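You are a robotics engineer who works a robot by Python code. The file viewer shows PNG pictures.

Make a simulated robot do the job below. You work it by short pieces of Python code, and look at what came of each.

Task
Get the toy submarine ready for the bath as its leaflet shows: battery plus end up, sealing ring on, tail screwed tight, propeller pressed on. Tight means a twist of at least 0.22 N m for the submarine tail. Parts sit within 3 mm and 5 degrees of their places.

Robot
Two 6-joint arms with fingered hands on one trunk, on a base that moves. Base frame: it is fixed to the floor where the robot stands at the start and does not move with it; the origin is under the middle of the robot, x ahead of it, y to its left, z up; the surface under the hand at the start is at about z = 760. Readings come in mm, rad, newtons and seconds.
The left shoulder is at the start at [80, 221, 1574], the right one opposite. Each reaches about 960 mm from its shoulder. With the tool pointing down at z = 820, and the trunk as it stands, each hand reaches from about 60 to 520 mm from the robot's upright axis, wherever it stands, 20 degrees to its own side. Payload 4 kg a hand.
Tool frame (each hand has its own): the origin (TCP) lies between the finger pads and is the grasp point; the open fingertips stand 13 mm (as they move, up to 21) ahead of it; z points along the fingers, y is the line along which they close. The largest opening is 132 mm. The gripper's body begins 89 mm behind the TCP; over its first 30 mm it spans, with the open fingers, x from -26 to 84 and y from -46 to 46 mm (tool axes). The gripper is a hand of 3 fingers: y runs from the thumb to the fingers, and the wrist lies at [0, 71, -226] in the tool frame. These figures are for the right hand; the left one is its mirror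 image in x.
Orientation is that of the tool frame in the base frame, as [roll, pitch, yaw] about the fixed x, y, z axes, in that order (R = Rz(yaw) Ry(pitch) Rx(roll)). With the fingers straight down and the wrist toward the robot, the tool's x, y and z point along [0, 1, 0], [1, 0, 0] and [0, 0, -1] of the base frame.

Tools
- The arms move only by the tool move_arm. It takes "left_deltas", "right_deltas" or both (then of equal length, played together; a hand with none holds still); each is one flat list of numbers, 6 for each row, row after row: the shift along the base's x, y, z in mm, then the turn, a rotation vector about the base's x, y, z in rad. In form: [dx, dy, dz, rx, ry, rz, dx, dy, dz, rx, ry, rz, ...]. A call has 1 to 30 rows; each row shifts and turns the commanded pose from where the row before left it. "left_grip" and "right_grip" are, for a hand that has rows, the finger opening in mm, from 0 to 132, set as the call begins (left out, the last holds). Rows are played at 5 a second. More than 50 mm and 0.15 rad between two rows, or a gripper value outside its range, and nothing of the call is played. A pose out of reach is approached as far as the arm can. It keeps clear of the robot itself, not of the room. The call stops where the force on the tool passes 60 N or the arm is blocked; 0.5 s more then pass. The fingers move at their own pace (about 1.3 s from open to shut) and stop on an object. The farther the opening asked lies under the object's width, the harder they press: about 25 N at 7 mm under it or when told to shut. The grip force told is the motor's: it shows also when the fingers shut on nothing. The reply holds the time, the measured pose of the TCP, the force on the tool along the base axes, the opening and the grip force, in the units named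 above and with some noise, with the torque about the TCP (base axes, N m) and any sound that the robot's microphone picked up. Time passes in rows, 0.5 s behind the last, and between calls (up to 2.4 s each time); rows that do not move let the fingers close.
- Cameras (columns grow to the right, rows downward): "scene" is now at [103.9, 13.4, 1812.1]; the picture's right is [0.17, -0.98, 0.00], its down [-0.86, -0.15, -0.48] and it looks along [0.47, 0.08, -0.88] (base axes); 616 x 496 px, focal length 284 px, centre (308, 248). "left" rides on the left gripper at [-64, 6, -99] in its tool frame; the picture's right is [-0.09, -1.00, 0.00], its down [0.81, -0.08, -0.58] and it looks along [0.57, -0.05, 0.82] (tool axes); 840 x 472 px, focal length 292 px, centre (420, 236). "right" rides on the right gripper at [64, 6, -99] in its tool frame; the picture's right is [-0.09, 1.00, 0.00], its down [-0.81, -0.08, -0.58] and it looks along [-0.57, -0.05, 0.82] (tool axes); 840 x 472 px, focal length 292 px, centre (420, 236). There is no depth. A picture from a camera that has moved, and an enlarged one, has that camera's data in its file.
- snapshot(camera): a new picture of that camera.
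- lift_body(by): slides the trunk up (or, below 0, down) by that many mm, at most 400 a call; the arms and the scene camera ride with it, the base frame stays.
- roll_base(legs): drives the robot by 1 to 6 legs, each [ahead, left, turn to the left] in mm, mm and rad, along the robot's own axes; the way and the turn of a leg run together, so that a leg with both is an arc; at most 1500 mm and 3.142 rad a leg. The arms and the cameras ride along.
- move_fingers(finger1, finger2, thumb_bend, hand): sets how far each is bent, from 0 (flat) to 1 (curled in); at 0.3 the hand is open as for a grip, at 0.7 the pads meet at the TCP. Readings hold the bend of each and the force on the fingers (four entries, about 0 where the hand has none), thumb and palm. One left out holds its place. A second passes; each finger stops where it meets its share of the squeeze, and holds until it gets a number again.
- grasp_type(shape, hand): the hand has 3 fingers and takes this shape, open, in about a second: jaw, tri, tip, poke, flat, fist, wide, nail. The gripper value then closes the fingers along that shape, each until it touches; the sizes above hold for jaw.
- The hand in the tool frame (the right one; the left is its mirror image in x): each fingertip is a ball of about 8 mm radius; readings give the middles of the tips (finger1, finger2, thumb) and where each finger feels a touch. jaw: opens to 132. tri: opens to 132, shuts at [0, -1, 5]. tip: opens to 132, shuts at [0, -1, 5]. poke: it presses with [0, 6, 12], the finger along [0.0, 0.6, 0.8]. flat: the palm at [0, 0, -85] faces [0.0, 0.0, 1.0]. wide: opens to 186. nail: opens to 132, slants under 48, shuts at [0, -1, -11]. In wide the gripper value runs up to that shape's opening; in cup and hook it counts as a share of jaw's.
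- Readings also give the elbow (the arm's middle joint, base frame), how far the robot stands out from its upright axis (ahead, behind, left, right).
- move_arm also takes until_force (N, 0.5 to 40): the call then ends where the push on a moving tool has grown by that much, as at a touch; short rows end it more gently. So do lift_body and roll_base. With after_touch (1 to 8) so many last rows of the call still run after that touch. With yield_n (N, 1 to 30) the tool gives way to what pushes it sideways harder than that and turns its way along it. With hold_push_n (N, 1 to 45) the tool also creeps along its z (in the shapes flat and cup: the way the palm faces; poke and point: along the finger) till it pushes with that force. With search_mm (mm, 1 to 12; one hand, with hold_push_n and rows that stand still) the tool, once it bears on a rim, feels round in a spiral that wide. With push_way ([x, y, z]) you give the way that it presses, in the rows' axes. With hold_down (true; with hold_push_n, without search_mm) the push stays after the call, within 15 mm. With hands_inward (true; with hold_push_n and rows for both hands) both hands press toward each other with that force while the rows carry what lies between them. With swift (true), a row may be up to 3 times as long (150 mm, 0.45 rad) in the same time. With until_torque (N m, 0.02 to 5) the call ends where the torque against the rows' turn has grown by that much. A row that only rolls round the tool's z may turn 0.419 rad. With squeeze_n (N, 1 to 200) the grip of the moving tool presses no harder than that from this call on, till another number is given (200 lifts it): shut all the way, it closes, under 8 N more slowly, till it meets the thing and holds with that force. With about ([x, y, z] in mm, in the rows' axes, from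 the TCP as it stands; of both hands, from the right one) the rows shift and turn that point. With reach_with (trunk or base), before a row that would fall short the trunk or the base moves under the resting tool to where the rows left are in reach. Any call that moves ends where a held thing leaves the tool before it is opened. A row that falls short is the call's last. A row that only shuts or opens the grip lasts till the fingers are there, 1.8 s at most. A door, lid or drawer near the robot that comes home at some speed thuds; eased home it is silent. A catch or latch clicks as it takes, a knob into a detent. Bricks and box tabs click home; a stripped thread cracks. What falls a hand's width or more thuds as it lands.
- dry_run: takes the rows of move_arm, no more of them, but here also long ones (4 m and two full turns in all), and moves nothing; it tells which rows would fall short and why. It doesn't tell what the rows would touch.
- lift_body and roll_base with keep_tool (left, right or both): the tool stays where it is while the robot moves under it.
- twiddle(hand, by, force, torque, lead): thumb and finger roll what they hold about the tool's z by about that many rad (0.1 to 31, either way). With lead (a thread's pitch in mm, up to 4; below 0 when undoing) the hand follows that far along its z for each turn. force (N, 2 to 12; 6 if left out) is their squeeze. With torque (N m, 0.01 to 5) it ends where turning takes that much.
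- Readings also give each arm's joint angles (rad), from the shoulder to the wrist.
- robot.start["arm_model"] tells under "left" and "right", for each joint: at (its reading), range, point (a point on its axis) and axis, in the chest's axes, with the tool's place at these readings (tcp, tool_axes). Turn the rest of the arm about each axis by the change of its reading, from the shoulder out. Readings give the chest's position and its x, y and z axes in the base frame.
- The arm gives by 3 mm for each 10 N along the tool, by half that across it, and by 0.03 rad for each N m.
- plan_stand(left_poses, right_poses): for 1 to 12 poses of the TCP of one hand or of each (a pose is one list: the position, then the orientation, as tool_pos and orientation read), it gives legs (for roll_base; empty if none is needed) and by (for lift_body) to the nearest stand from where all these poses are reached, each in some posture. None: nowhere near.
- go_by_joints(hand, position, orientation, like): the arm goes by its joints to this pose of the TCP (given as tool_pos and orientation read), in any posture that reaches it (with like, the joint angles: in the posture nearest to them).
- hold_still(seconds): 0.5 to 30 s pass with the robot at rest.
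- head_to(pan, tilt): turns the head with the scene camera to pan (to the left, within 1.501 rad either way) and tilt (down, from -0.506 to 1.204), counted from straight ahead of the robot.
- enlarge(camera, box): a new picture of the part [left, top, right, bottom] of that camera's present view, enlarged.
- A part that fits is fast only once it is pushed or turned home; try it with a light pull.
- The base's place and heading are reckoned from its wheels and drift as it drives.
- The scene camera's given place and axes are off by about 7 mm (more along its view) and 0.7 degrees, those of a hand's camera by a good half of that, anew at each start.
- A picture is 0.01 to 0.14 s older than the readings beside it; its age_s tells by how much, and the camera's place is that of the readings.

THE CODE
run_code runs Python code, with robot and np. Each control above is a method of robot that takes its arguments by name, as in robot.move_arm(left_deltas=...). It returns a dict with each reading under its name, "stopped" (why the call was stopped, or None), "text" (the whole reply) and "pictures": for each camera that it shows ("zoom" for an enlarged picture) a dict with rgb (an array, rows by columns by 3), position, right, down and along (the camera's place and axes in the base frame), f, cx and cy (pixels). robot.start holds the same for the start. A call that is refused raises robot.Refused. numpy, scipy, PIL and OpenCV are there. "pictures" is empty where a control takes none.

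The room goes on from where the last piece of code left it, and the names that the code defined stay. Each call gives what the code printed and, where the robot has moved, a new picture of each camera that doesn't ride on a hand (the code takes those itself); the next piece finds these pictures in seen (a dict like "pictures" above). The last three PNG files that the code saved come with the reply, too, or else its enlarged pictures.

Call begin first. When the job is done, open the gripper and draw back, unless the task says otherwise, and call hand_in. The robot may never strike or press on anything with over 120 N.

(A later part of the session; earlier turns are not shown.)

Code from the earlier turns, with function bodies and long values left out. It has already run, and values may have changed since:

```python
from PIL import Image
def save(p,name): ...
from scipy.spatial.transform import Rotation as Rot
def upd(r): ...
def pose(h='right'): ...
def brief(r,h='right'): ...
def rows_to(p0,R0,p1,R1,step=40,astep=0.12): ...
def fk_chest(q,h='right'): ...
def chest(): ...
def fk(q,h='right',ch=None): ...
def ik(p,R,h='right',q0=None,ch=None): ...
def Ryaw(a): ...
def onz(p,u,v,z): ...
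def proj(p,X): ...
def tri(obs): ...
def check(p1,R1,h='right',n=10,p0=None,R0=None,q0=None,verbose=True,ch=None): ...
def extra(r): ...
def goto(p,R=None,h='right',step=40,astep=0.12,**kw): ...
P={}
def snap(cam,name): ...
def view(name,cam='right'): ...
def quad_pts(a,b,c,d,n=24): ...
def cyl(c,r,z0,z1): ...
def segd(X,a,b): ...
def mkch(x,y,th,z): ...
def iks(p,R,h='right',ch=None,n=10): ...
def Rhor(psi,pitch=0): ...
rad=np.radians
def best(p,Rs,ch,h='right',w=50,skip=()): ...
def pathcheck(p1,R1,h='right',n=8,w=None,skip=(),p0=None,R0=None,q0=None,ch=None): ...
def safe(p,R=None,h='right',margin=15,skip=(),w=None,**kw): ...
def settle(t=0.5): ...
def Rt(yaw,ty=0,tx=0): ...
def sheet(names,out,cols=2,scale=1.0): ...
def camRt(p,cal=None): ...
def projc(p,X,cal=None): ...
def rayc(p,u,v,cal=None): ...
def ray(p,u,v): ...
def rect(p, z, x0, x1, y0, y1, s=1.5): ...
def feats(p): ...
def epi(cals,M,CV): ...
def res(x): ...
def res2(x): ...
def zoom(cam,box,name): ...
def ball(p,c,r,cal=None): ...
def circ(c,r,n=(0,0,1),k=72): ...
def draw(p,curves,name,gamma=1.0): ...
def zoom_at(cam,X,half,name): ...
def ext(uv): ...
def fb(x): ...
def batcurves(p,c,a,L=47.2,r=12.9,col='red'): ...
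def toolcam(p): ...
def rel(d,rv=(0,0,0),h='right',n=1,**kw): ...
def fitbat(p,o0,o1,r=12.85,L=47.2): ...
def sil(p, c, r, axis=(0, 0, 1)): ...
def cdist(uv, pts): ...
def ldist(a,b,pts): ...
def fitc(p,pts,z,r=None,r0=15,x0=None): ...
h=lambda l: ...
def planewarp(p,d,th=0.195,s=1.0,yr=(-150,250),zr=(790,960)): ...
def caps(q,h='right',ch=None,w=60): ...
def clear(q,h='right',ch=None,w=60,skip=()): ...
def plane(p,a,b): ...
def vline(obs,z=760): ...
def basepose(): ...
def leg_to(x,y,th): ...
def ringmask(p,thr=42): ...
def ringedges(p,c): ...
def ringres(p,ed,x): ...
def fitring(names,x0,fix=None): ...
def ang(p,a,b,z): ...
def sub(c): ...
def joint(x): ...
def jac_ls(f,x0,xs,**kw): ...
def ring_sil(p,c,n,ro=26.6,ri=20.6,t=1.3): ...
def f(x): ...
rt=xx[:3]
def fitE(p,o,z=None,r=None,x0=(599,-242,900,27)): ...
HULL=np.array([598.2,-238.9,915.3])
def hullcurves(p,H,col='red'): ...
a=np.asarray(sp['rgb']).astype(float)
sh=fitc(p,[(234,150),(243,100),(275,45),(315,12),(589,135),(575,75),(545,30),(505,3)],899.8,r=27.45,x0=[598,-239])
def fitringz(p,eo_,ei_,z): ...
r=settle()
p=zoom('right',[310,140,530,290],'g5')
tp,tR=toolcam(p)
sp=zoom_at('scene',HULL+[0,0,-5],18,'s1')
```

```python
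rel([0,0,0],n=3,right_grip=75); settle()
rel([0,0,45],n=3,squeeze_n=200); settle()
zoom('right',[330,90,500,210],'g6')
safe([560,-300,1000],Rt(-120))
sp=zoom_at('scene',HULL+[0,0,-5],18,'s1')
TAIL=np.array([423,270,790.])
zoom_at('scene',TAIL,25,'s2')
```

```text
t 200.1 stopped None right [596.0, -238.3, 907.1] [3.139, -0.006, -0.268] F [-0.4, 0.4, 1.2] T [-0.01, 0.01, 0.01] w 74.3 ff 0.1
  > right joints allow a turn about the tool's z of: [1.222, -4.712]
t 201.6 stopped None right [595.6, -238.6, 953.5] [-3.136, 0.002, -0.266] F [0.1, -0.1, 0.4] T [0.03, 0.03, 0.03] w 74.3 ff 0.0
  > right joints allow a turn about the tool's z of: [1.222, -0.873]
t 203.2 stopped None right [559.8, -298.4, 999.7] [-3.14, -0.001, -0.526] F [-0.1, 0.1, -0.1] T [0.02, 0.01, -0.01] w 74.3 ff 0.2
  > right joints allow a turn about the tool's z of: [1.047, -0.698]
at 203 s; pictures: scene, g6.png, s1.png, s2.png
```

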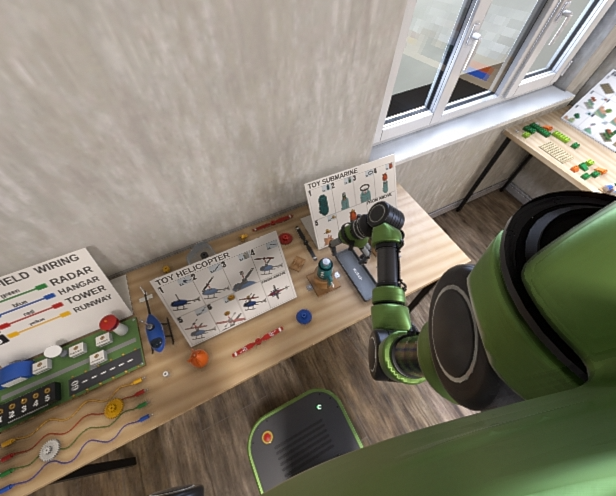

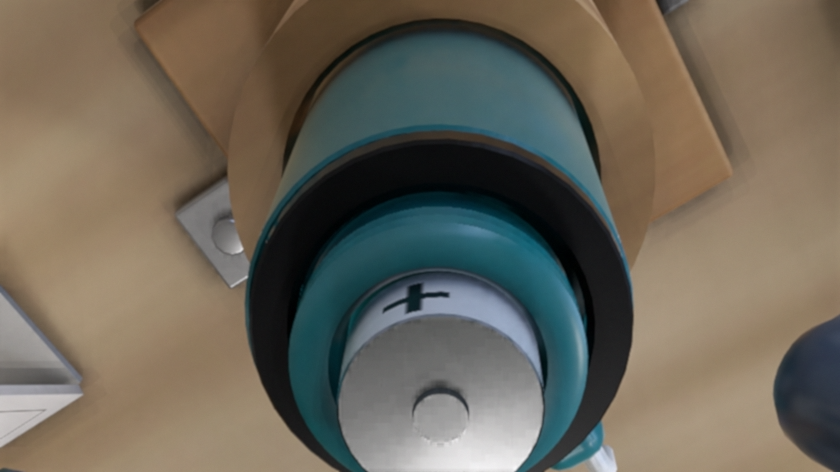

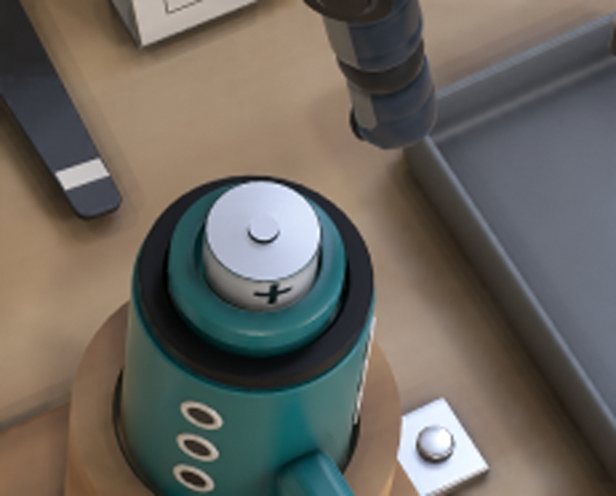

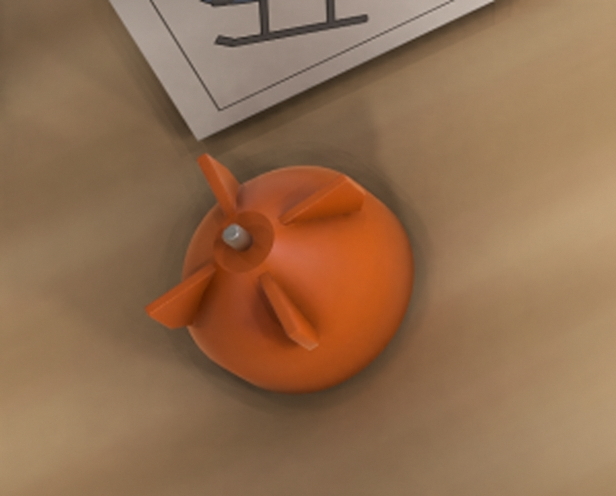

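```python
print(onz(P['s2'],297,275,770),onz(P['s2'],234,233,830),onz(P['s2'],200,140,762))
TAIL=np.array([425,268,760.])
c,A=chest()
for zc in (1380,1420,1460):
  ch=(np.array([c[0],c[1],zc]),A)
  for yaw in (-75,-55,-35):
    q,e=ik(np.array([560,-300,1000.]),Rt(-120),ch=ch); p0,R0=np.array([560,-300,1000.]),Rt(-120); out=[]
    for p,R in [([470,-50,960],Rt(-95)),([425,268,900],Rt(yaw)),([425,268,778],Rt(yaw))]:
        q,e,cl=pathcheck(p,R,w=75,p0=p0,R0=R0,q0=q,ch=ch,n=5); out.append((q.round(2).tolist(),round(float(e),1),cl)); p0,R0=np.array(p,float),R
    print(zc,yaw,out)
```

```text
[421.083 279.774 770.   ] [419.166 277.527 830.   ] [468.715 307.526 762.   ]
1380 -75 [([-0.12, 0.03, 0.0, 2.2, 0.66, -1.85, 2.28], 0.0, (57, 'th', 'hull')), ([-0.75, 0.42, 0.0, 1.47, 0.53, -1.43, 2.31], 0.0, (94, 'f1', 'heli')), ([-0.75, 0.4, 0.0, 1.14, 0.58, -1.13, 2.11], 0.0, (30, 'cam', 'heli'))]
1380 -55 [([-0.12, 0.03, 0.0, 2.2, 0.66, -1.85, 2.28], 0.0, (57, 'th', 'hull')), ([-0.73, 0.48, 0.0, 1.38, 0.66, -1.6, 1.99], 0.0, (81, 'f1', 'heli')), ([-0.73, 0.48, 0.0, 1.02, 0.68, -1.32, 1.77], 0.0, (17, 'f1', 'heli'))]
1380 -35 [([-0.12, 0.03, 0.0, 2.2, 0.66, -1.85, 2.28], 0.0, (57, 'th', 'hull')), ([-0.72, 0.55, 0.0, 1.26, 0.72, -1.78, 1.7], 0.0, (72, 'f1', 'heli')), ([-0.72, 0.57, 0.0, 0.86, 0.7, -1.5, 1.46], 0.0, (8, 'f1', 'heli'))]
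1420 -75 [([-0.12, -0.02, 0.0, 2.13, 0.65, -1.75, 2.2], 0.0, (57, 'th', 'hull')), ([-0.75, 0.4, 0.0, 1.38, 0.54, -1.33, 2.25], 0.0, (94, 'f1', 'heli')), ([-0.75, 0.43, 0.0, 0.97, 0.63, -1.02, 2.03], 0.0, (30, 'cam', 'heli'))]
1420 -55 [([-0.12, -0.02, 0.0, 2.13, 0.65, -1.75, 2.2], 0.0, (57, 'th', 'hull')), ([-0.73, 0.46, 0.0, 1.28, 0.66, -1.51, 1.93], 0.0, (81, 'f1', 'heli')), ([-0.73, 0.52, 0.0, 0.83, 0.71, -1.2, 1.67], 0.0, (17, 'f1', 'heli'))]
1420 -35 [([-0.12, -0.02, 0.0, 2.13, 0.65, -1.75, 2.2], 0.0, (57, 'th', 'hull')), ([-0.72, 0.54, 0.0, 1.16, 0.71, -1.7, 1.62], 0.0, (72, 'f1', 'heli')), ([-0.72, 0.64, 0.0, 0.62, 0.72, -1.36, 1.34], 0.0, (8, 'f1', 'heli'))]
1460 -75 [([-0.12, -0.06, 0.0, 2.04, 0.64, -1.65, 2.13], 0.0, (57, 'th', 'hull')), ([-0.75, 0.39, 0.0, 1.28, 0.56, -1.24, 2.19], 0.0, (94, 'f1', 'heli')), ([-0.75, 0.49, 0.0, 0.75, 0.7, -0.89, 1.91], 0.0, (30, 'cam', 'heli'))]
1460 -55 [([-0.12, -0.06, 0.0, 2.04, 0.64, -1.65, 2.13], 0.0, (57, 'th', 'hull')), ([-0.73, 0.46, 0.0, 1.17, 0.67, -1.42, 1.86], 0.0, (81, 'f1', 'heli')), ([-0.73, 0.61, 0.0, 0.54, 0.78, -1.06, 1.52], 0.0, (17, 'f1', 'heli'))]
1460 -35 [([-0.12, -0.06, 0.0, 2.04, 0.64, -1.65, 2.13], 0.0, (57, 'th', 'hull')), ([-0.72, 0.55, 0.0, 1.04, 0.7, -1.61, 1.55], 0.0, (72, 'f1', 'heli')), ([-0.73, 0.79, 0.0, 0.21, 0.77, -1.16, 1.15], 7.7, (20, 'f1', 'heli'))]
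at 203 s; pictures: none, as the robot has not moved
```

```python
safe([470,-50,1000],Rt(-95))
r=upd(robot.lift_body(by=1430-chest()[0][2],keep_tool='right')); brief(r); extra(r); print(chest()[0],r['left_tool_pos'])
TAIL=np.array([424,270,790.])
safe([440,200,930],Rt(-90,10)); settle(); zoom_at('right',TAIL,100,'t1')
safe([410,280,900],Rt(-50,10)); settle(); zoom_at('right',TAIL,110,'t2')
safe([424,270,860],Rt(-79),right_grip=80); settle(); zoom_at('right',TAIL,140,'t3'); view('v')
sheet(['t1','t2','t3','v'],'a')
```

```text
t 205.7 stopped None right [471.0, -50.2, 999.0] [3.139, 0.0, -0.084] F [0.2, -0.6, 0.1] T [0.04, -0.06, -0.01] w 74.4 ff 0.0
  > right joints allow a turn about the tool's z of: [0.873, -0.873]
t 208.4 stopped None right [471.7, -50.6, 999.4] [3.139, 0.0, -0.084] F [0.9, 0.3, -0.5] T [0.0, -0.01, -0.01] w 74.4 ff 0.0
[  20.   -21.5 1432.6] [63.5, 681.4, 1005.7]
t 210.3 stopped None right [437.3, 201.4, 929.3] [3.135, -0.175, -0.003] F [0.1, 0.3, -0.4] T [-0.04, -0.04, 0.0] w 74.4 ff 0.1
  > right joints allow a turn about the tool's z of: [0.349, -1.222]
t 212.4 stopped None right [412.0, 279.2, 897.9] [3.14, -0.174, 0.699] F [-0.3, -0.5, 0.7] T [0.02, 0.01, -0.01] w 74.4 ff 0.2
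  > right joints allow a turn about the tool's z of: [1.047, -1.047]
t 214.5 stopped None right [423.4, 270.0, 862.6] [3.14, -0.002, 0.192] F [-0.3, 1.0, -0.7] T [-0.03, -0.01, -0.02] w 78.8 ff 0.0
  > right joints allow a turn about the tool's z of: [0.524, -2.094]
at 215 s; pictures: scene, t3.png, v.png, a.png
```

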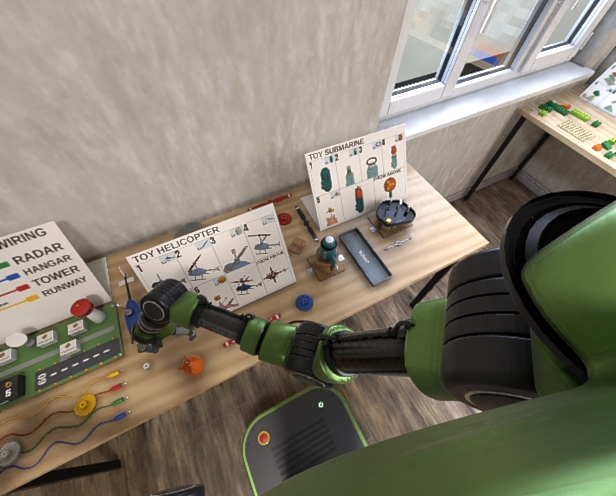

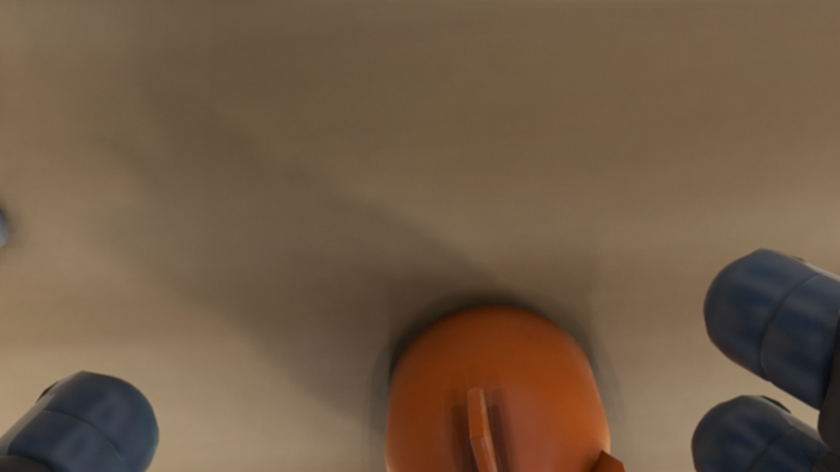

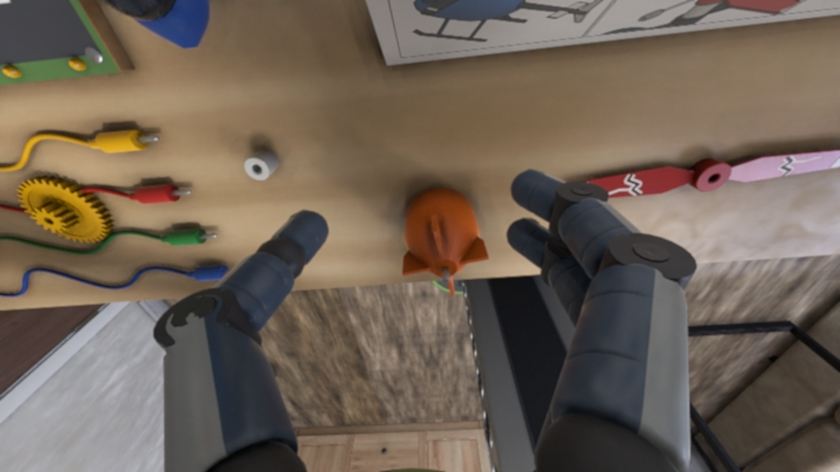

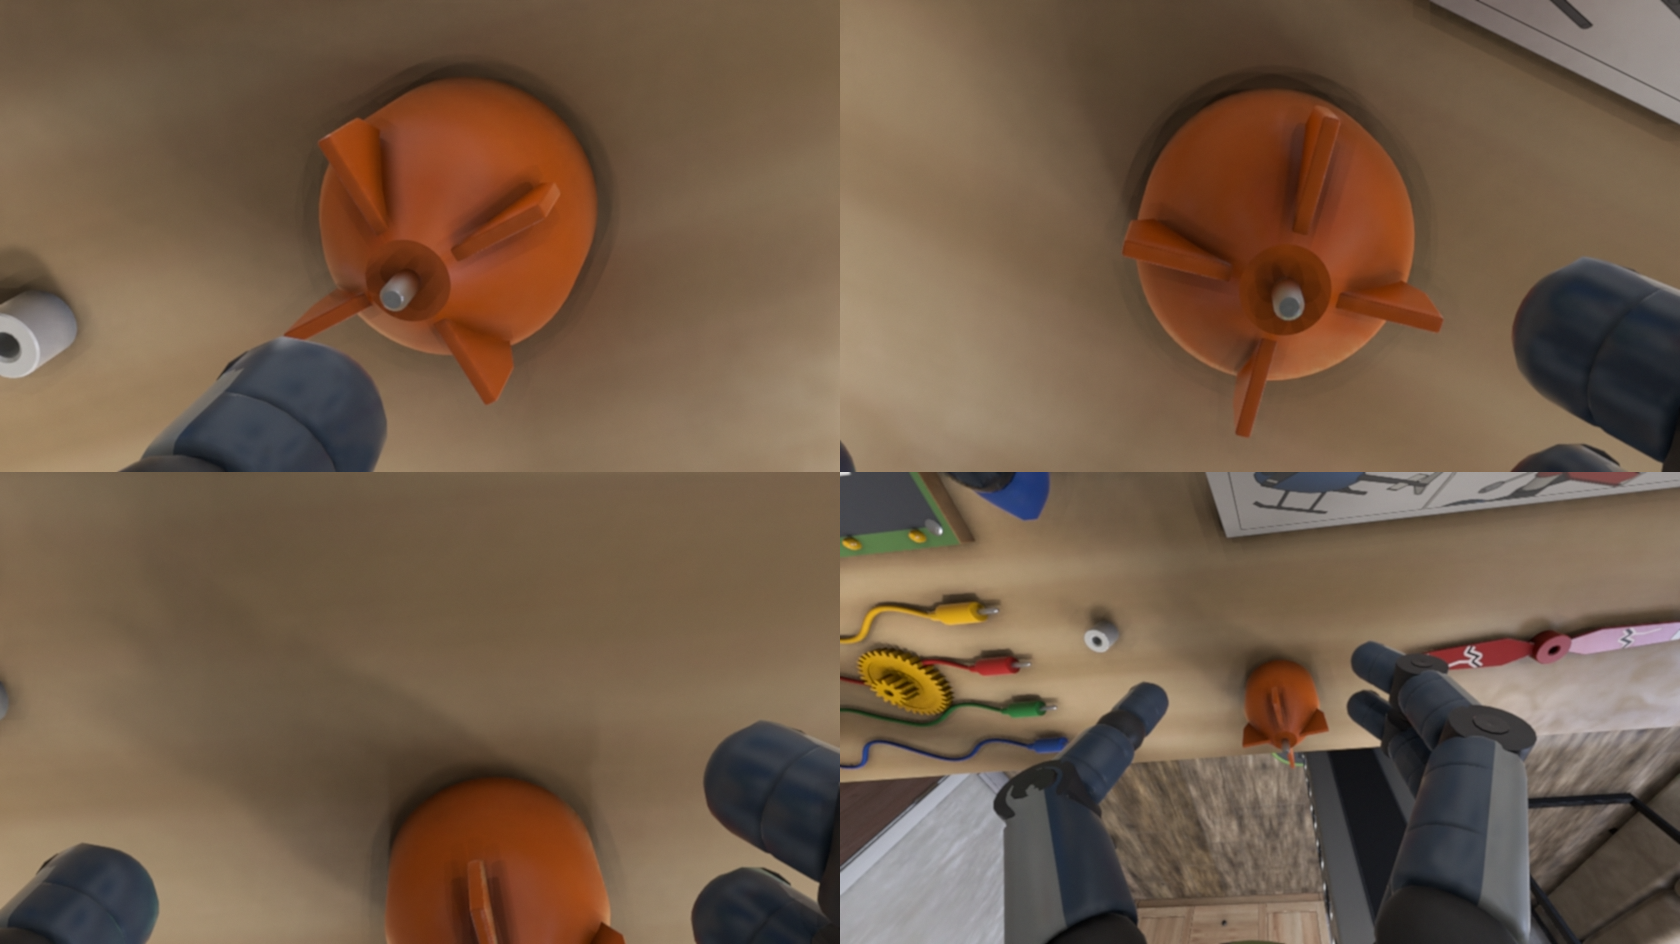

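```python
for n in('t1','t2','t3','v'): print(n,P[n]['position'],P[n]['along'],P[n]['cx'],P[n]['cy'],P[n]['f'],projc(P[n],TAIL))
print('shaft t1 t2',tri([(P['t1'],393,297),(P['t2'],449,307)]))
print('shaft t1 v',tri([(P['t1'],393,297),(P['v'],447,282)]))
print('shaft t2 v',tri([(P['t2'],449,307),(P['v'],447,282)]))
print('spacer',tri([(P['t1'],8,347),(P['v'],257,169)]),onz(P['v'],257,169,775),onz(P['v'],387,65,762))
sp=zoom_at('scene',[400,268,790],40,'s2')
zoom('right',[360,175,540,310],'t4')
```

```text
t1 [ 484.   193.5 1038. ] [-0.422  0.05  -0.905] 747.6 450.2 1228.3 [[420.992 237.199]]
t2 [ 451.4  302.4 1008. ] [-0.358 -0.23  -0.905] 347.5 512.8 1116.6 [[419.257 235.782]]
t3 [488.  275.3 961.6] [-0.569 -0.061 -0.82 ] 432.0 450.5 877.3 [[420.551 236.362]]
v [488.  275.3 961.6] [-0.569 -0.061 -0.82 ] 420.0 236.0 292.4 [[416.184 164.629]]
shaft t1 t2 (array([423.221, 265.121, 829.116]), [0.24, 0.24])
shaft t1 v (array([434.741, 252.281, 891.823]), [10.61, 10.61])
shaft t2 v (array([435.691, 270.802, 902.222]), [9.68, 9.68])
spacer (array([400.915, 379.346, 769.857]), [0.04, 0.04]) [403.305 376.604 775.   ] [472.821 292.756 762.   ]
at 215 s; pictures: s2.png, t4.png
```

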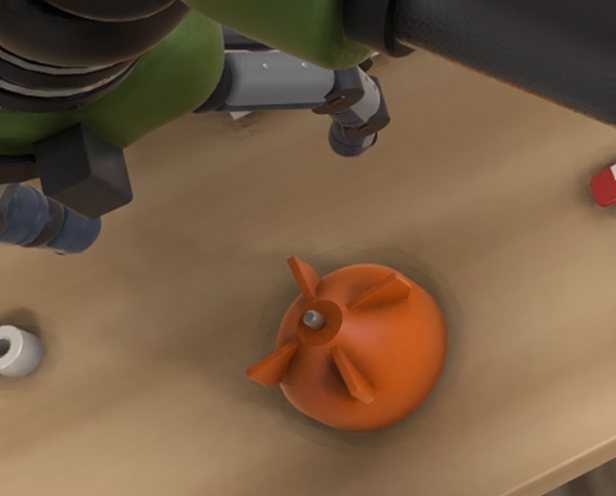

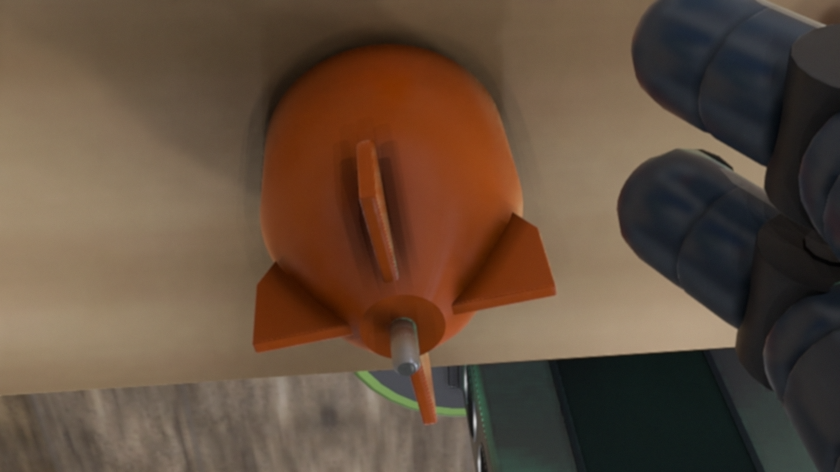

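```python
print('shaft now',tri([(P['t4'],406,368),(P['s2'],311,319)]),onz(P['t4'],406,368,829))
r=settle(2.0); extra(r)
zoom('right',[360,175,540,310],'t5')
print(np.abs(np.asarray(P['t5']['rgb']).astype(int)-np.asarray(P['t4']['rgb']).astype(int)).mean())
print('base',fitc(P['t5'],[(268,115),(300,75),(345,50),(390,43),(440,53),(480,82)],761,r0=27))
print('edge',onz(P['t5'],0,397,761),onz(P['t5'],730,349,761))
```

```text
shaft now (array([363.559, 249.917, 830.143]), [5.7, 5.7]) [365.833 244.822 829.   ]
4.625513687113264
base (array([368.532, 245.647,  28.261]), np.float64(0.2))
edge [278.689 339.499 761.   ] [318.12  144.518 761.   ]
at 217 s; pictures: scene, t5.png
```

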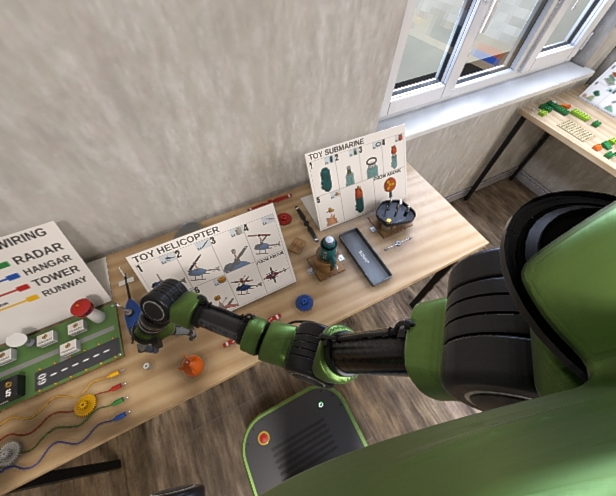

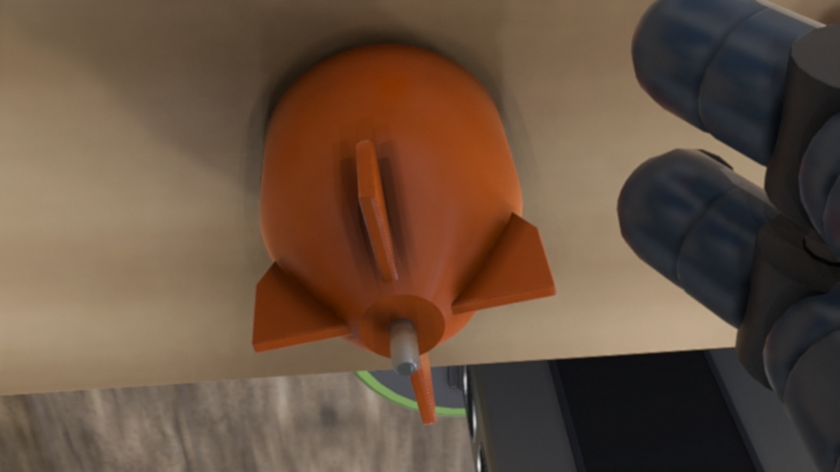

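```python
rel([0,0,15],n=2)
safe([368,245.5,872],Rt(-79),step=15,right_grip=85); settle()
TAIL=np.array([368,245.5,795.])
p=zoom_at('right',TAIL,110,'t6')
def tailcurves(p,c,col='lime',axis=(0,0,1)):
    a=np.array(axis,float)
    return [(projc(p,circ(c+a*z,r,a)),col) for z,r in((0,27.5),(22,27.5),(58,7.5),(68.5,2))]
draw(p,tailcurves(p,np.array([368,245.5,761.])),'a')
print('top face',tri([(P['t1'],408,280),(P['t2'],446,287)]),'shaft',tri([(P['t1'],393,297),(P['t2'],449,307)]))
print('base t1',fitc(P['t1'],[(420,86),(470,79),(530,96),(575,140),(597,205)],761,r0=27),'t2',fitc(P['t2'],[(320,160),(360,113),(430,89),(510,112),(555,165)],761,r0=27))
```

```text
t 217.7 stopped None right [423.0, 268.9, 876.5] [3.141, -0.003, 0.195] F [-0.6, 0.3, 0.3] T [-0.01, 0.01, -0.02] w 78.8 ff 0.0
  > right joints allow a turn about the tool's z of: [0.524, -5.411]
t 219.0 stopped None right [367.6, 244.9, 873.3] [3.141, -0.003, 0.195] F [-0.2, -0.7, 0.1] T [0.02, -0.02, -0.01] w 84.2 ff 0.2
  > right joints allow a turn about the tool's z of: [0.524, -1.396]
top face (array([423.464, 265.305, 818.492]), [0.16, 0.16]) shaft (array([423.221, 265.121, 829.116]), [0.24, 0.24])
base t1 (array([423.365, 264.817,  28.031]), np.float64(0.16)) t2 (array([423.014, 263.929,  28.879]), np.float64(0.18))
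at 220 s; pictures: scene, tmp_right.png, t6.png, a.png
```

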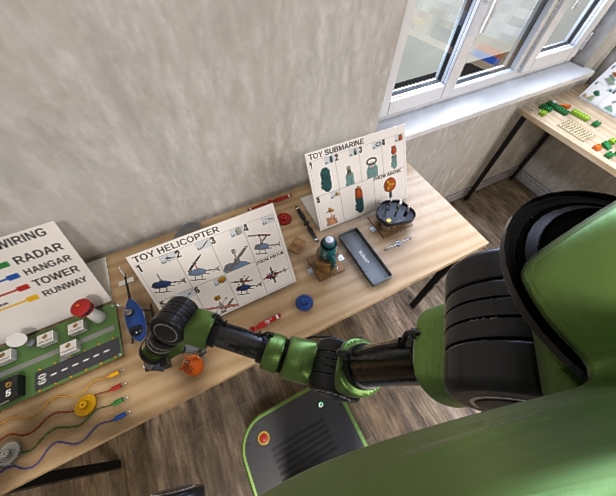

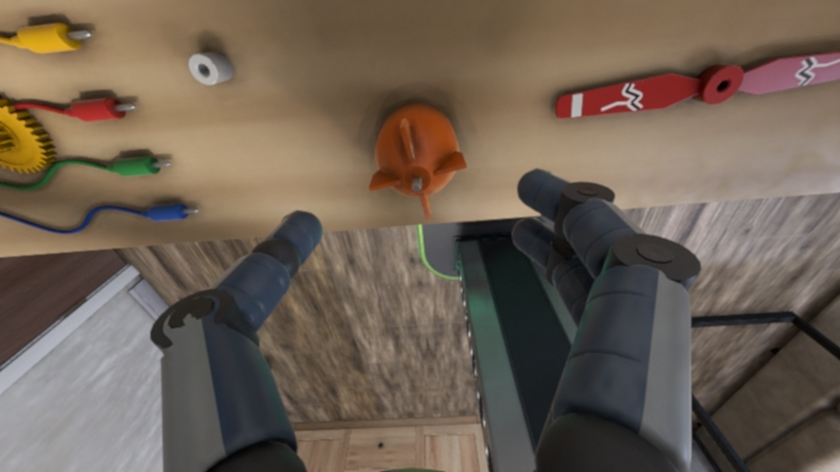

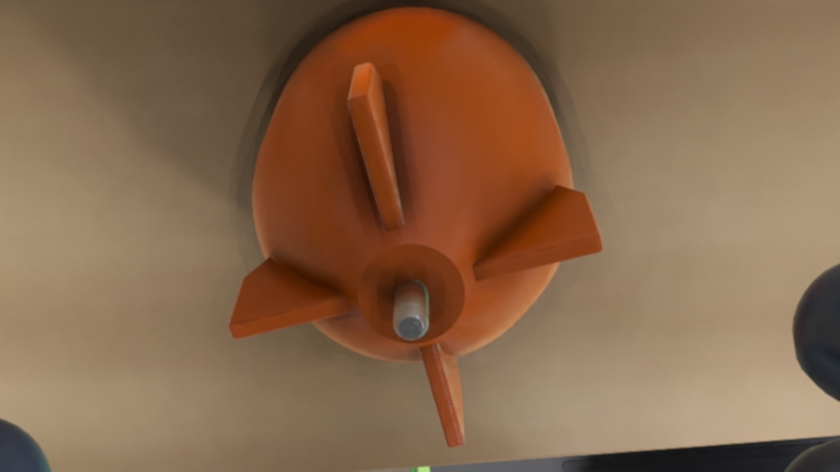

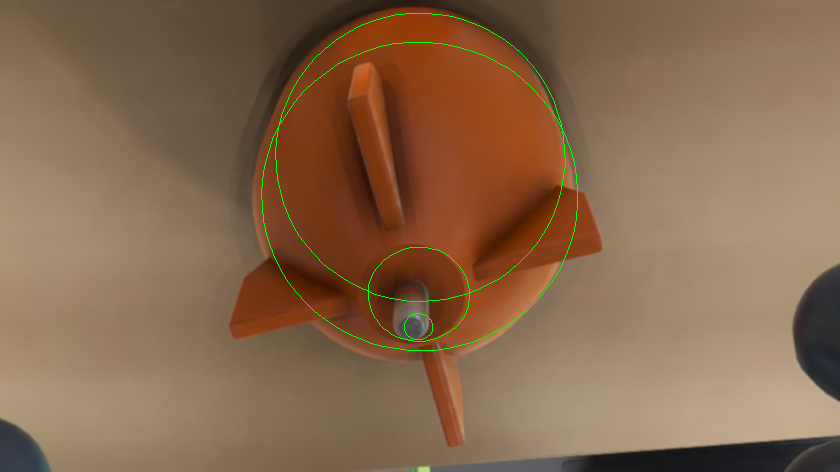

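```python
TB=np.array([368,246.5,761.])
tp,tR=toolcam(P['t6']); print(tp,tR.as_euler('xyz'),pathcheck(TB+[0,0,20],Rt(-79)))
d=TB+[0,0,60]-tR.apply([0,0.6,0])-tp
rel(d,n=4,until_force=4); settle(); p=zoom('right',[290,110,550,330],'t7'); draw(p,tailcurves(p,TB),'a')
tp,tR=toolcam(p); print(tp)
```

```text
[369.03  245.529 870.985] [ 3.139 -0.003  0.196] (array([-0.829,  0.259,  0.   ,  1.209,  0.547, -0.988,  2.211]), np.float64(7.165500118218771e-13), (75, 'body', 'table'))
t 222.1 stopped None right [366.3, 247.3, 822.2] [3.141, -0.003, 0.195] F [0.3, 0.5, 0.1] T [0.03, -0.02, 0.0] w 84.2 ff 0.0
  > right joints allow a turn about the tool's z of: [0.524, -2.094]
[366.589 246.037 822.561]
at 223 s; pictures: scene, t7.png, a.png
```

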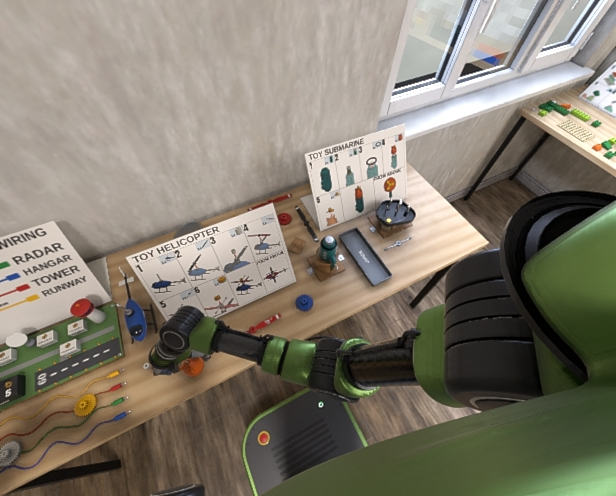

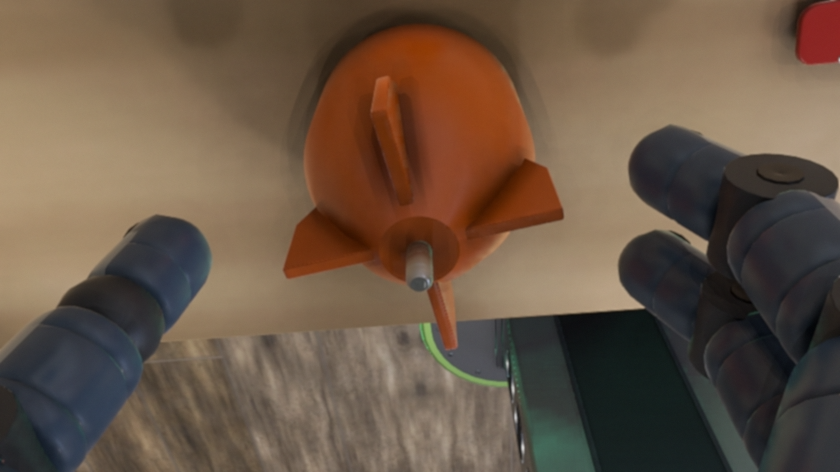

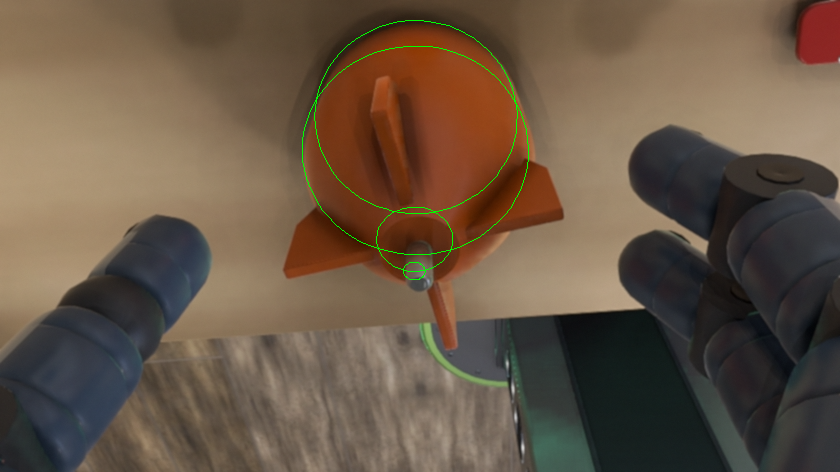

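```python
rel([-0.7,-0.1,-41.3],n=5,until_force=4); settle()
zoom('right',[290,130,550,400],'t8')
r=rel([0,0,0],n=4,right_grip=0,squeeze_n=15); r=settle(); brief(r); print(r['right_fingertips'],r['right_finger forces'])
p=zoom('right',[290,130,550,400],'t9'); print(toolcam(p)[0])
r=rel([0,0,30],n=5); r=settle(); print(r['right_fingertips'],r['right_finger forces'])
p=zoom('right',[290,130,550,400],'t10')
```

```text
t 224.7 stopped None right [366.1, 246.4, 780.9] [3.139, -0.003, 0.195] F [-0.4, 0.4, -0.8] T [-0.02, -0.01, -0.02] w 84.2 ff 0.0
  > right joints allow a turn about the tool's z of: [0.524, -1.92]
t 227.5 stopped None right [366.0, 246.2, 780.9] [3.139, -0.002, 0.195] F [-0.9, 0.2, 0.3] T [-0.01, -0.03, 0.03] w 49.3 ff 14.7
  > right joints allow a turn about the tool's z of: [0.524, -1.92]
t 228.1 stopped None right [366.0, 246.2, 780.9] [3.139, -0.002, 0.195] F [-0.2, 0.1, 0.2] T [0.0, -0.01, 0.01] w 49.3 ff 14.9
[[11.4, 33.4, 4.2], [-12.0, 33.0, 5.2], [0.1, -32.3, 2.9]] [7.5, 7.1, 0.1, 0.0, 14.5, 0.0]
[367.72  246.893 780.608]
t 229.5 stopped None right [367.2, 247.7, 809.8] [3.139, -0.003, 0.195] F [1.2, -0.2, -0.1] T [-0.01, -0.01, -0.03] w 49.2 ff 15.4
  > right joints allow a turn about the tool's z of: [0.524, -5.411]
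[[11.4, 33.4, 4.2], [-12.0, 33.0, 5.2], [0.1, -32.3, 2.9]] [7.5, 7.1, 0.1, 0.0, 14.5, 0.0]
at 230 s; pictures: scene, t8.png, t9.png, t10.png
```

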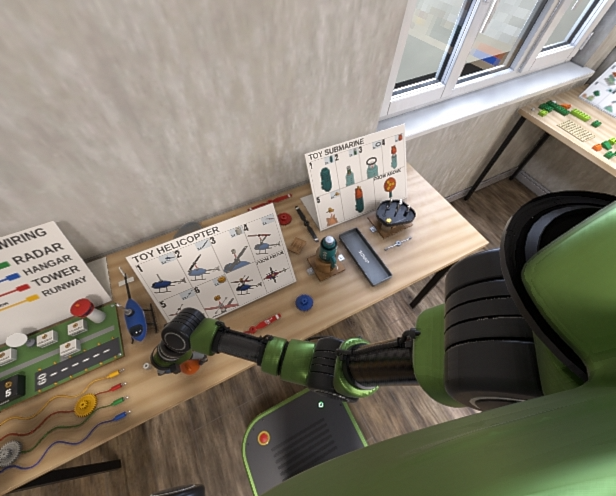

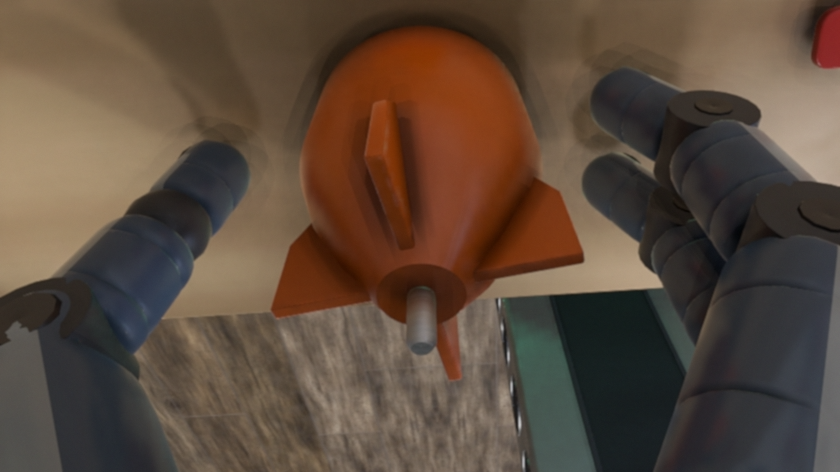

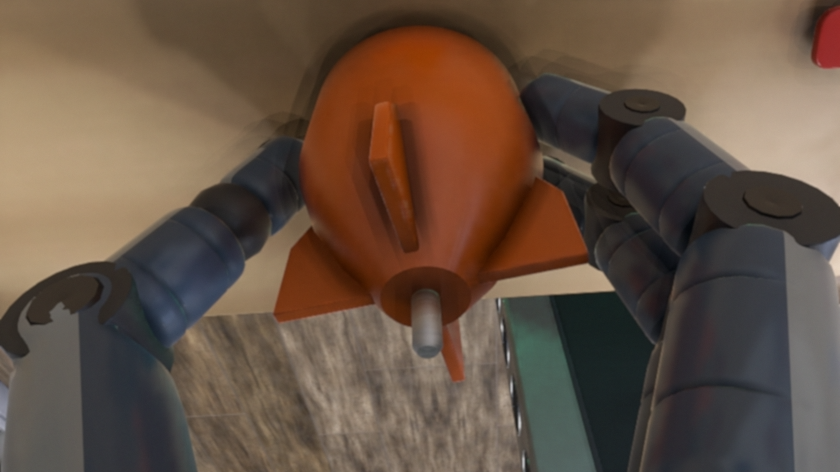

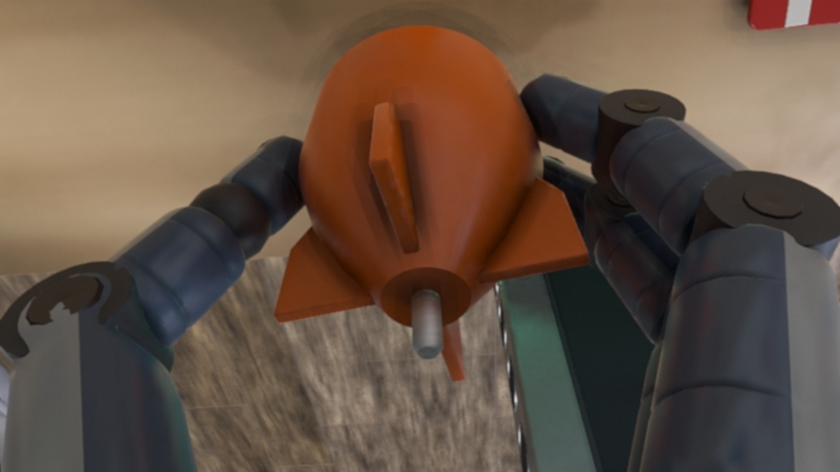

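```python
def onplane(p,u,v,c,n):
    o,d=ray(p,u,v); return o+d*((c-o)@n)/(d@n)
def fittail(p,base,sides,face,tip,r=27.7,x0=(0,0.6,20,0,0)):
    tp,tR=toolcam(p)
    def f(x):
        c=tp+tR.apply(x[:3]); a=tR.apply(Rot.from_rotvec([x[3],x[4],0]).apply([0,0,-1.]))
        out=[(np.linalg.norm(onplane(p,u,v,c+0.5*a,a)-c-0.5*a)-r)*4 for u,v in base]
        s0=sil(p,c,r,a); s1=sil(p,c+20*a,r,a)
        out+=ldist(s0[0],s1[0],sides[0])+ldist(s0[1],s1[1],sides[1])
        e=ext(projc(p,circ(c+57.5*a,7.8,a))); out+=[(e['l']+e['r']-face[0]*2)/2,(e['t']+e['b']-face[1]*2)/2]
        out+=list(projc(p,c+68.2*a)[0]-tip); out.append((x[2]-x0[2])/1.0)
        return np.array(out)
    xx,s=jac_ls(f,np.array(x0,float),np.array([1,1,1,.01,.01])); print(xx,s.fun.round(1)); return xx
xt=fittail(P['t10'],[(327,85),(345,56),(380,33),(421,25),(460,34),(495,57),(513,82)],[[(315,112),(304,150)],[(528,120),(539,152)]],(425.5,297.5),(428,351))
safe([380,200,930],Rt(-79),step=25)
safe([470,-50,1000],Rt(-90),step=30)
r=upd(robot.lift_body(by=1580-chest()[0][2],keep_tool='right')); brief(r); extra(r); print(chest()[0])
r=safe([598,-239,985],Rt(-100),step=25); print(r['right_finger forces'],r['right_joint angles']); settle()
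p=zoom('right',[290,80,550,380],'t11')
for z in (935,925,945):
  print(z,[(a,round(float(ik(np.array([598,-239,z]),Rt(a),q0=np.array([.3,.4,0,1,0.3*-np.sign(a-12),-1.9,-rad(a-12)]))[1]),1)) for a in (-160,-60,-30,0,12,30,60,160)])
```

```text
[ 1.395  0.551 21.183  0.018  0.081] [-3.9 -0.5  1.8  2.9  0.6 -1.3 -2.  -0.6  0.5  0.7  0.5  0.1 -0.1 -0.5 -0.5  1.2]
t 231.6 stopped None right [379.5, 199.3, 930.4] [-3.138, 0.004, 0.188] F [-0.9, 0.1, 0.1] T [0.01, -0.04, -0.01] w 49.2 ff 14.5
  > right joints allow a turn about the tool's z of: [0.524, -1.047]
t 234.3 stopped None right [471.1, -48.5, 1001.4] [-3.141, -0.002, 0.002] F [0.2, 0.5, -0.4] T [-0.04, 0.01, -0.01] w 49.5 ff 15.2
  > right joints allow a turn about the tool's z of: [0.873, -0.175]
t 237.0 stopped None right [471.0, -48.1, 1001.0] [3.139, 0.0, 0.001] F [-0.2, -0.2, -1.1] T [-0.02, -0.02, 0.02] w 49.5 ff 14.9
[  19.8  -21.1 1576.2]
t 240.1 stopped None right [597.0, -240.3, 984.1] [3.141, -0.001, -0.179] F [-0.3, 0.4, -0.2] T [-0.04, 0.02, 0.0] w 49.5 ff 15.2
  > right joints allow a turn about the tool's z of: [1.222, -0.524]
[7.1, 7.7, 0.1, 0.1, 14.2, 0.1] [0.386, 0.188, 0.0, 1.482, 0.7, -1.653, 1.623]
935 [(-160, 0.0), (-60, 0.0), (-30, 7.1), (0, 16.4), (12, 14.5), (30, 4.4), (60, 0.0), (160, 0.0)]
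925 [(-160, 0.0), (-60, 0.0), (-30, 0.0), (0, 8.2), (12, 6.3), (30, 0.0), (60, 0.0), (160, 0.0)]
945 [(-160, 0.0), (-60, 0.0), (-30, 15.3), (0, 24.4), (12, 22.7), (30, 12.5), (60, 0.0), (160, 0.0)]
at 241 s; pictures: scene, t11.png
```

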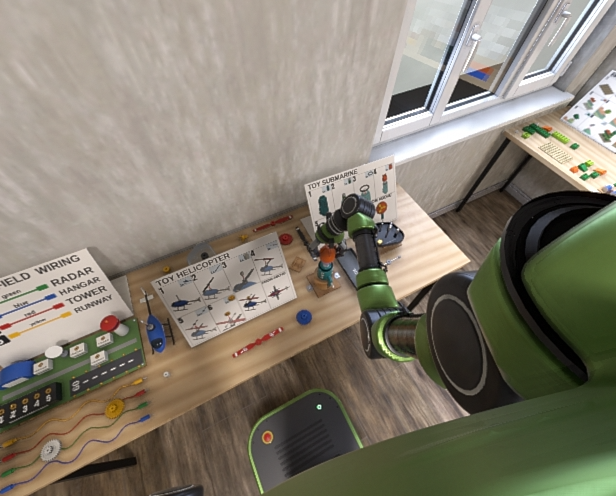

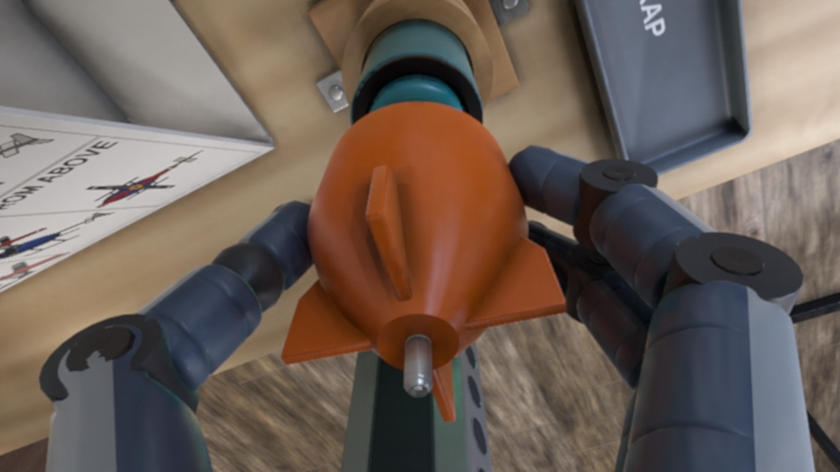

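```python
for bx in (-10,-30,-50):
  ch=mkch(bx-4,-30,0.196,1578)
  for z in (925,940,960):
    print(bx,z,[(a,)+tuple(np.round([(lambda s:(s[1],s[0][5],s[0][3]))(ik(np.array([598,-239,z]),Rt(a),q0=np.array([.3,.4,0,1,0.3*-np.sign(a-12),-1.9,-rad(a-12)]),ch=ch))][0],2).tolist()) for a in (-150,0,12,160)])
def f(x,p=P['t8']):
    tp,tR=toolcam(p); c=tp+tR.apply([x[0],x[1],x[2]]); a=np.array([0,0,1.]); r=27.7
    out=[(np.linalg.norm(onplane(p,u,v,c+0.5*a,a)-c-0.5*a)-r)*4 for u,v in [(327,85),(345,56),(380,33),(419,26),(460,34),(495,57),(511,82)]]
    s0=sil(p,c,r,a); s1=sil(p,c+20*a,r,a)
    out+=ldist(s0[0],s1[0],[(314,112),(303,150)])+ldist(s0[1],s1[1],[(526,120),(537,152)])
    e=ext(projc(p,circ(c+x[3]*a,7.8,a))); out+=[e['l']-376,e['r']-466,e['t']-264]
    out+=list(projc(p,c+x[4]*a)[0]-(422,347))
    return np.array(out)
xx,s=jac_ls(f,np.array([0,0.6,20,57,68.]),np.ones(5)); print(xx,s.fun.round(1),toolcam(P['t8'])[0])
```

```text
-10 925 [(-150, 0.0, -0.96, 1.35), (0, 0.0, -1.94, 0.62), (12, 0.0, -1.94, 0.63), (160, 0.0, -0.87, 1.37)]
-10 940 [(-150, 0.0, -1.0, 1.4), (0, 1.46, -2.01, 0.71), (12, 0.24, -2.01, 0.74), (160, 0.0, -0.91, 1.43)]
-10 960 [(-150, 0.0, -1.05, 1.47), (0, 16.29, -2.01, 0.65), (12, 15.33, -2.01, 0.69), (160, 0.0, -0.97, 1.49)]
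-30 925 [(-150, 0.0, -0.94, 1.27), (0, 0.97, -1.74, 0.21), (12, 0.0, -1.74, 0.23), (160, 0.0, -0.85, 1.3)]
-30 940 [(-150, 0.0, -0.98, 1.33), (0, 0.0, -1.91, 0.5), (12, 0.0, -1.91, 0.52), (160, 0.0, -0.9, 1.35)]
-30 960 [(-150, 0.0, -1.04, 1.39), (0, 2.79, -2.01, 0.63), (12, 1.96, -2.01, 0.66), (160, 0.0, -0.96, 1.42)]
-50 925 [(-150, 0.0, -0.92, 1.19), (0, 13.97, -1.73, 0.21), (12, 12.97, -1.72, 0.21), (160, 0.0, -0.83, 1.22)]
-50 940 [(-150, 0.0, -0.96, 1.25), (0, 7.07, -1.76, 0.21), (12, 6.06, -1.75, 0.21), (160, 0.0, -0.88, 1.27)]
-50 960 [(-150, 0.0, -1.02, 1.32), (0, 0.0, -1.88, 0.37), (12, 0.0, -1.89, 0.41), (160, 0.0, -0.94, 1.34)]
[-0.704  0.512 26.337 64.212 75.088] [-0.6  0.4  0.6  0.1 -0.4 -0.4 -1.5  2.4 -0.1  0.5  1.   0.3 -2.1  0.2 -1.9  0. ] [367.74  246.929 780.693]
at 241 s; pictures: none, as the robot has not moved
```

```python
p=P['t11']; tp,tR=toolcam(p); print(tp,tR.as_euler('xyz'))
print('hull here',fitc(p,[(351,110),(357,86),(380,62),(415,51),(450,61),(474,85),(482,110)],899.8,r=27.45,x0=[598,-239]))
tt=np.array([-0.4,0.6,20])
HULL=np.array([597.6,-239.6,915.3])
d=HULL+[0,0,6]-(tp+tR.apply(tt)); print(d)
rel([d[0],d[1],-15],n=2); r=rel([0,0,d[2]+15],n=6,until_force=2.5); settle()
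p=zoom('right',[300,100,540,300],'t12'); print(toolcam(p)[0],pose()[0])
sp=zoom_at('scene',HULL+[0,0,5],18,'s1')
a=np.asarray(sp['rgb']).astype(float); Image.fromarray((255*(a/255)**0.65).astype(np.uint8)).resize((1232,992),Image.BICUBIC).save('b.png')
```

```text
[ 598.498 -239.676  983.67 ] [ 3.139 -0.002 -0.178]
hull here (array([ 598.798, -238.664]), np.float64(0.42))
[ -0.426   0.644 -42.371]
t 241.5 stopped None right [598.2, -238.9, 969.8] [3.141, -0.001, -0.179] F [0.0, 0.5, -0.6] T [0.03, 0.01, 0.01] w 49.5 ff 15.0
  > right joints allow a turn about the tool's z of: [1.222, -0.698]
t 243.1 stopped None right [597.2, -238.9, 943.1] [3.141, 0.001, -0.179] F [1.0, -0.5, -0.9] T [-0.01, 0.01, 0.02] w 49.5 ff 15.2
  > right joints allow a turn about the tool's z of: [1.222, -0.873]
[ 597.749 -239.939  940.09 ] [ 597.3 -238.9  943.1]
at 244 s; pictures: scene, t12.png, s1.png, b.png
```

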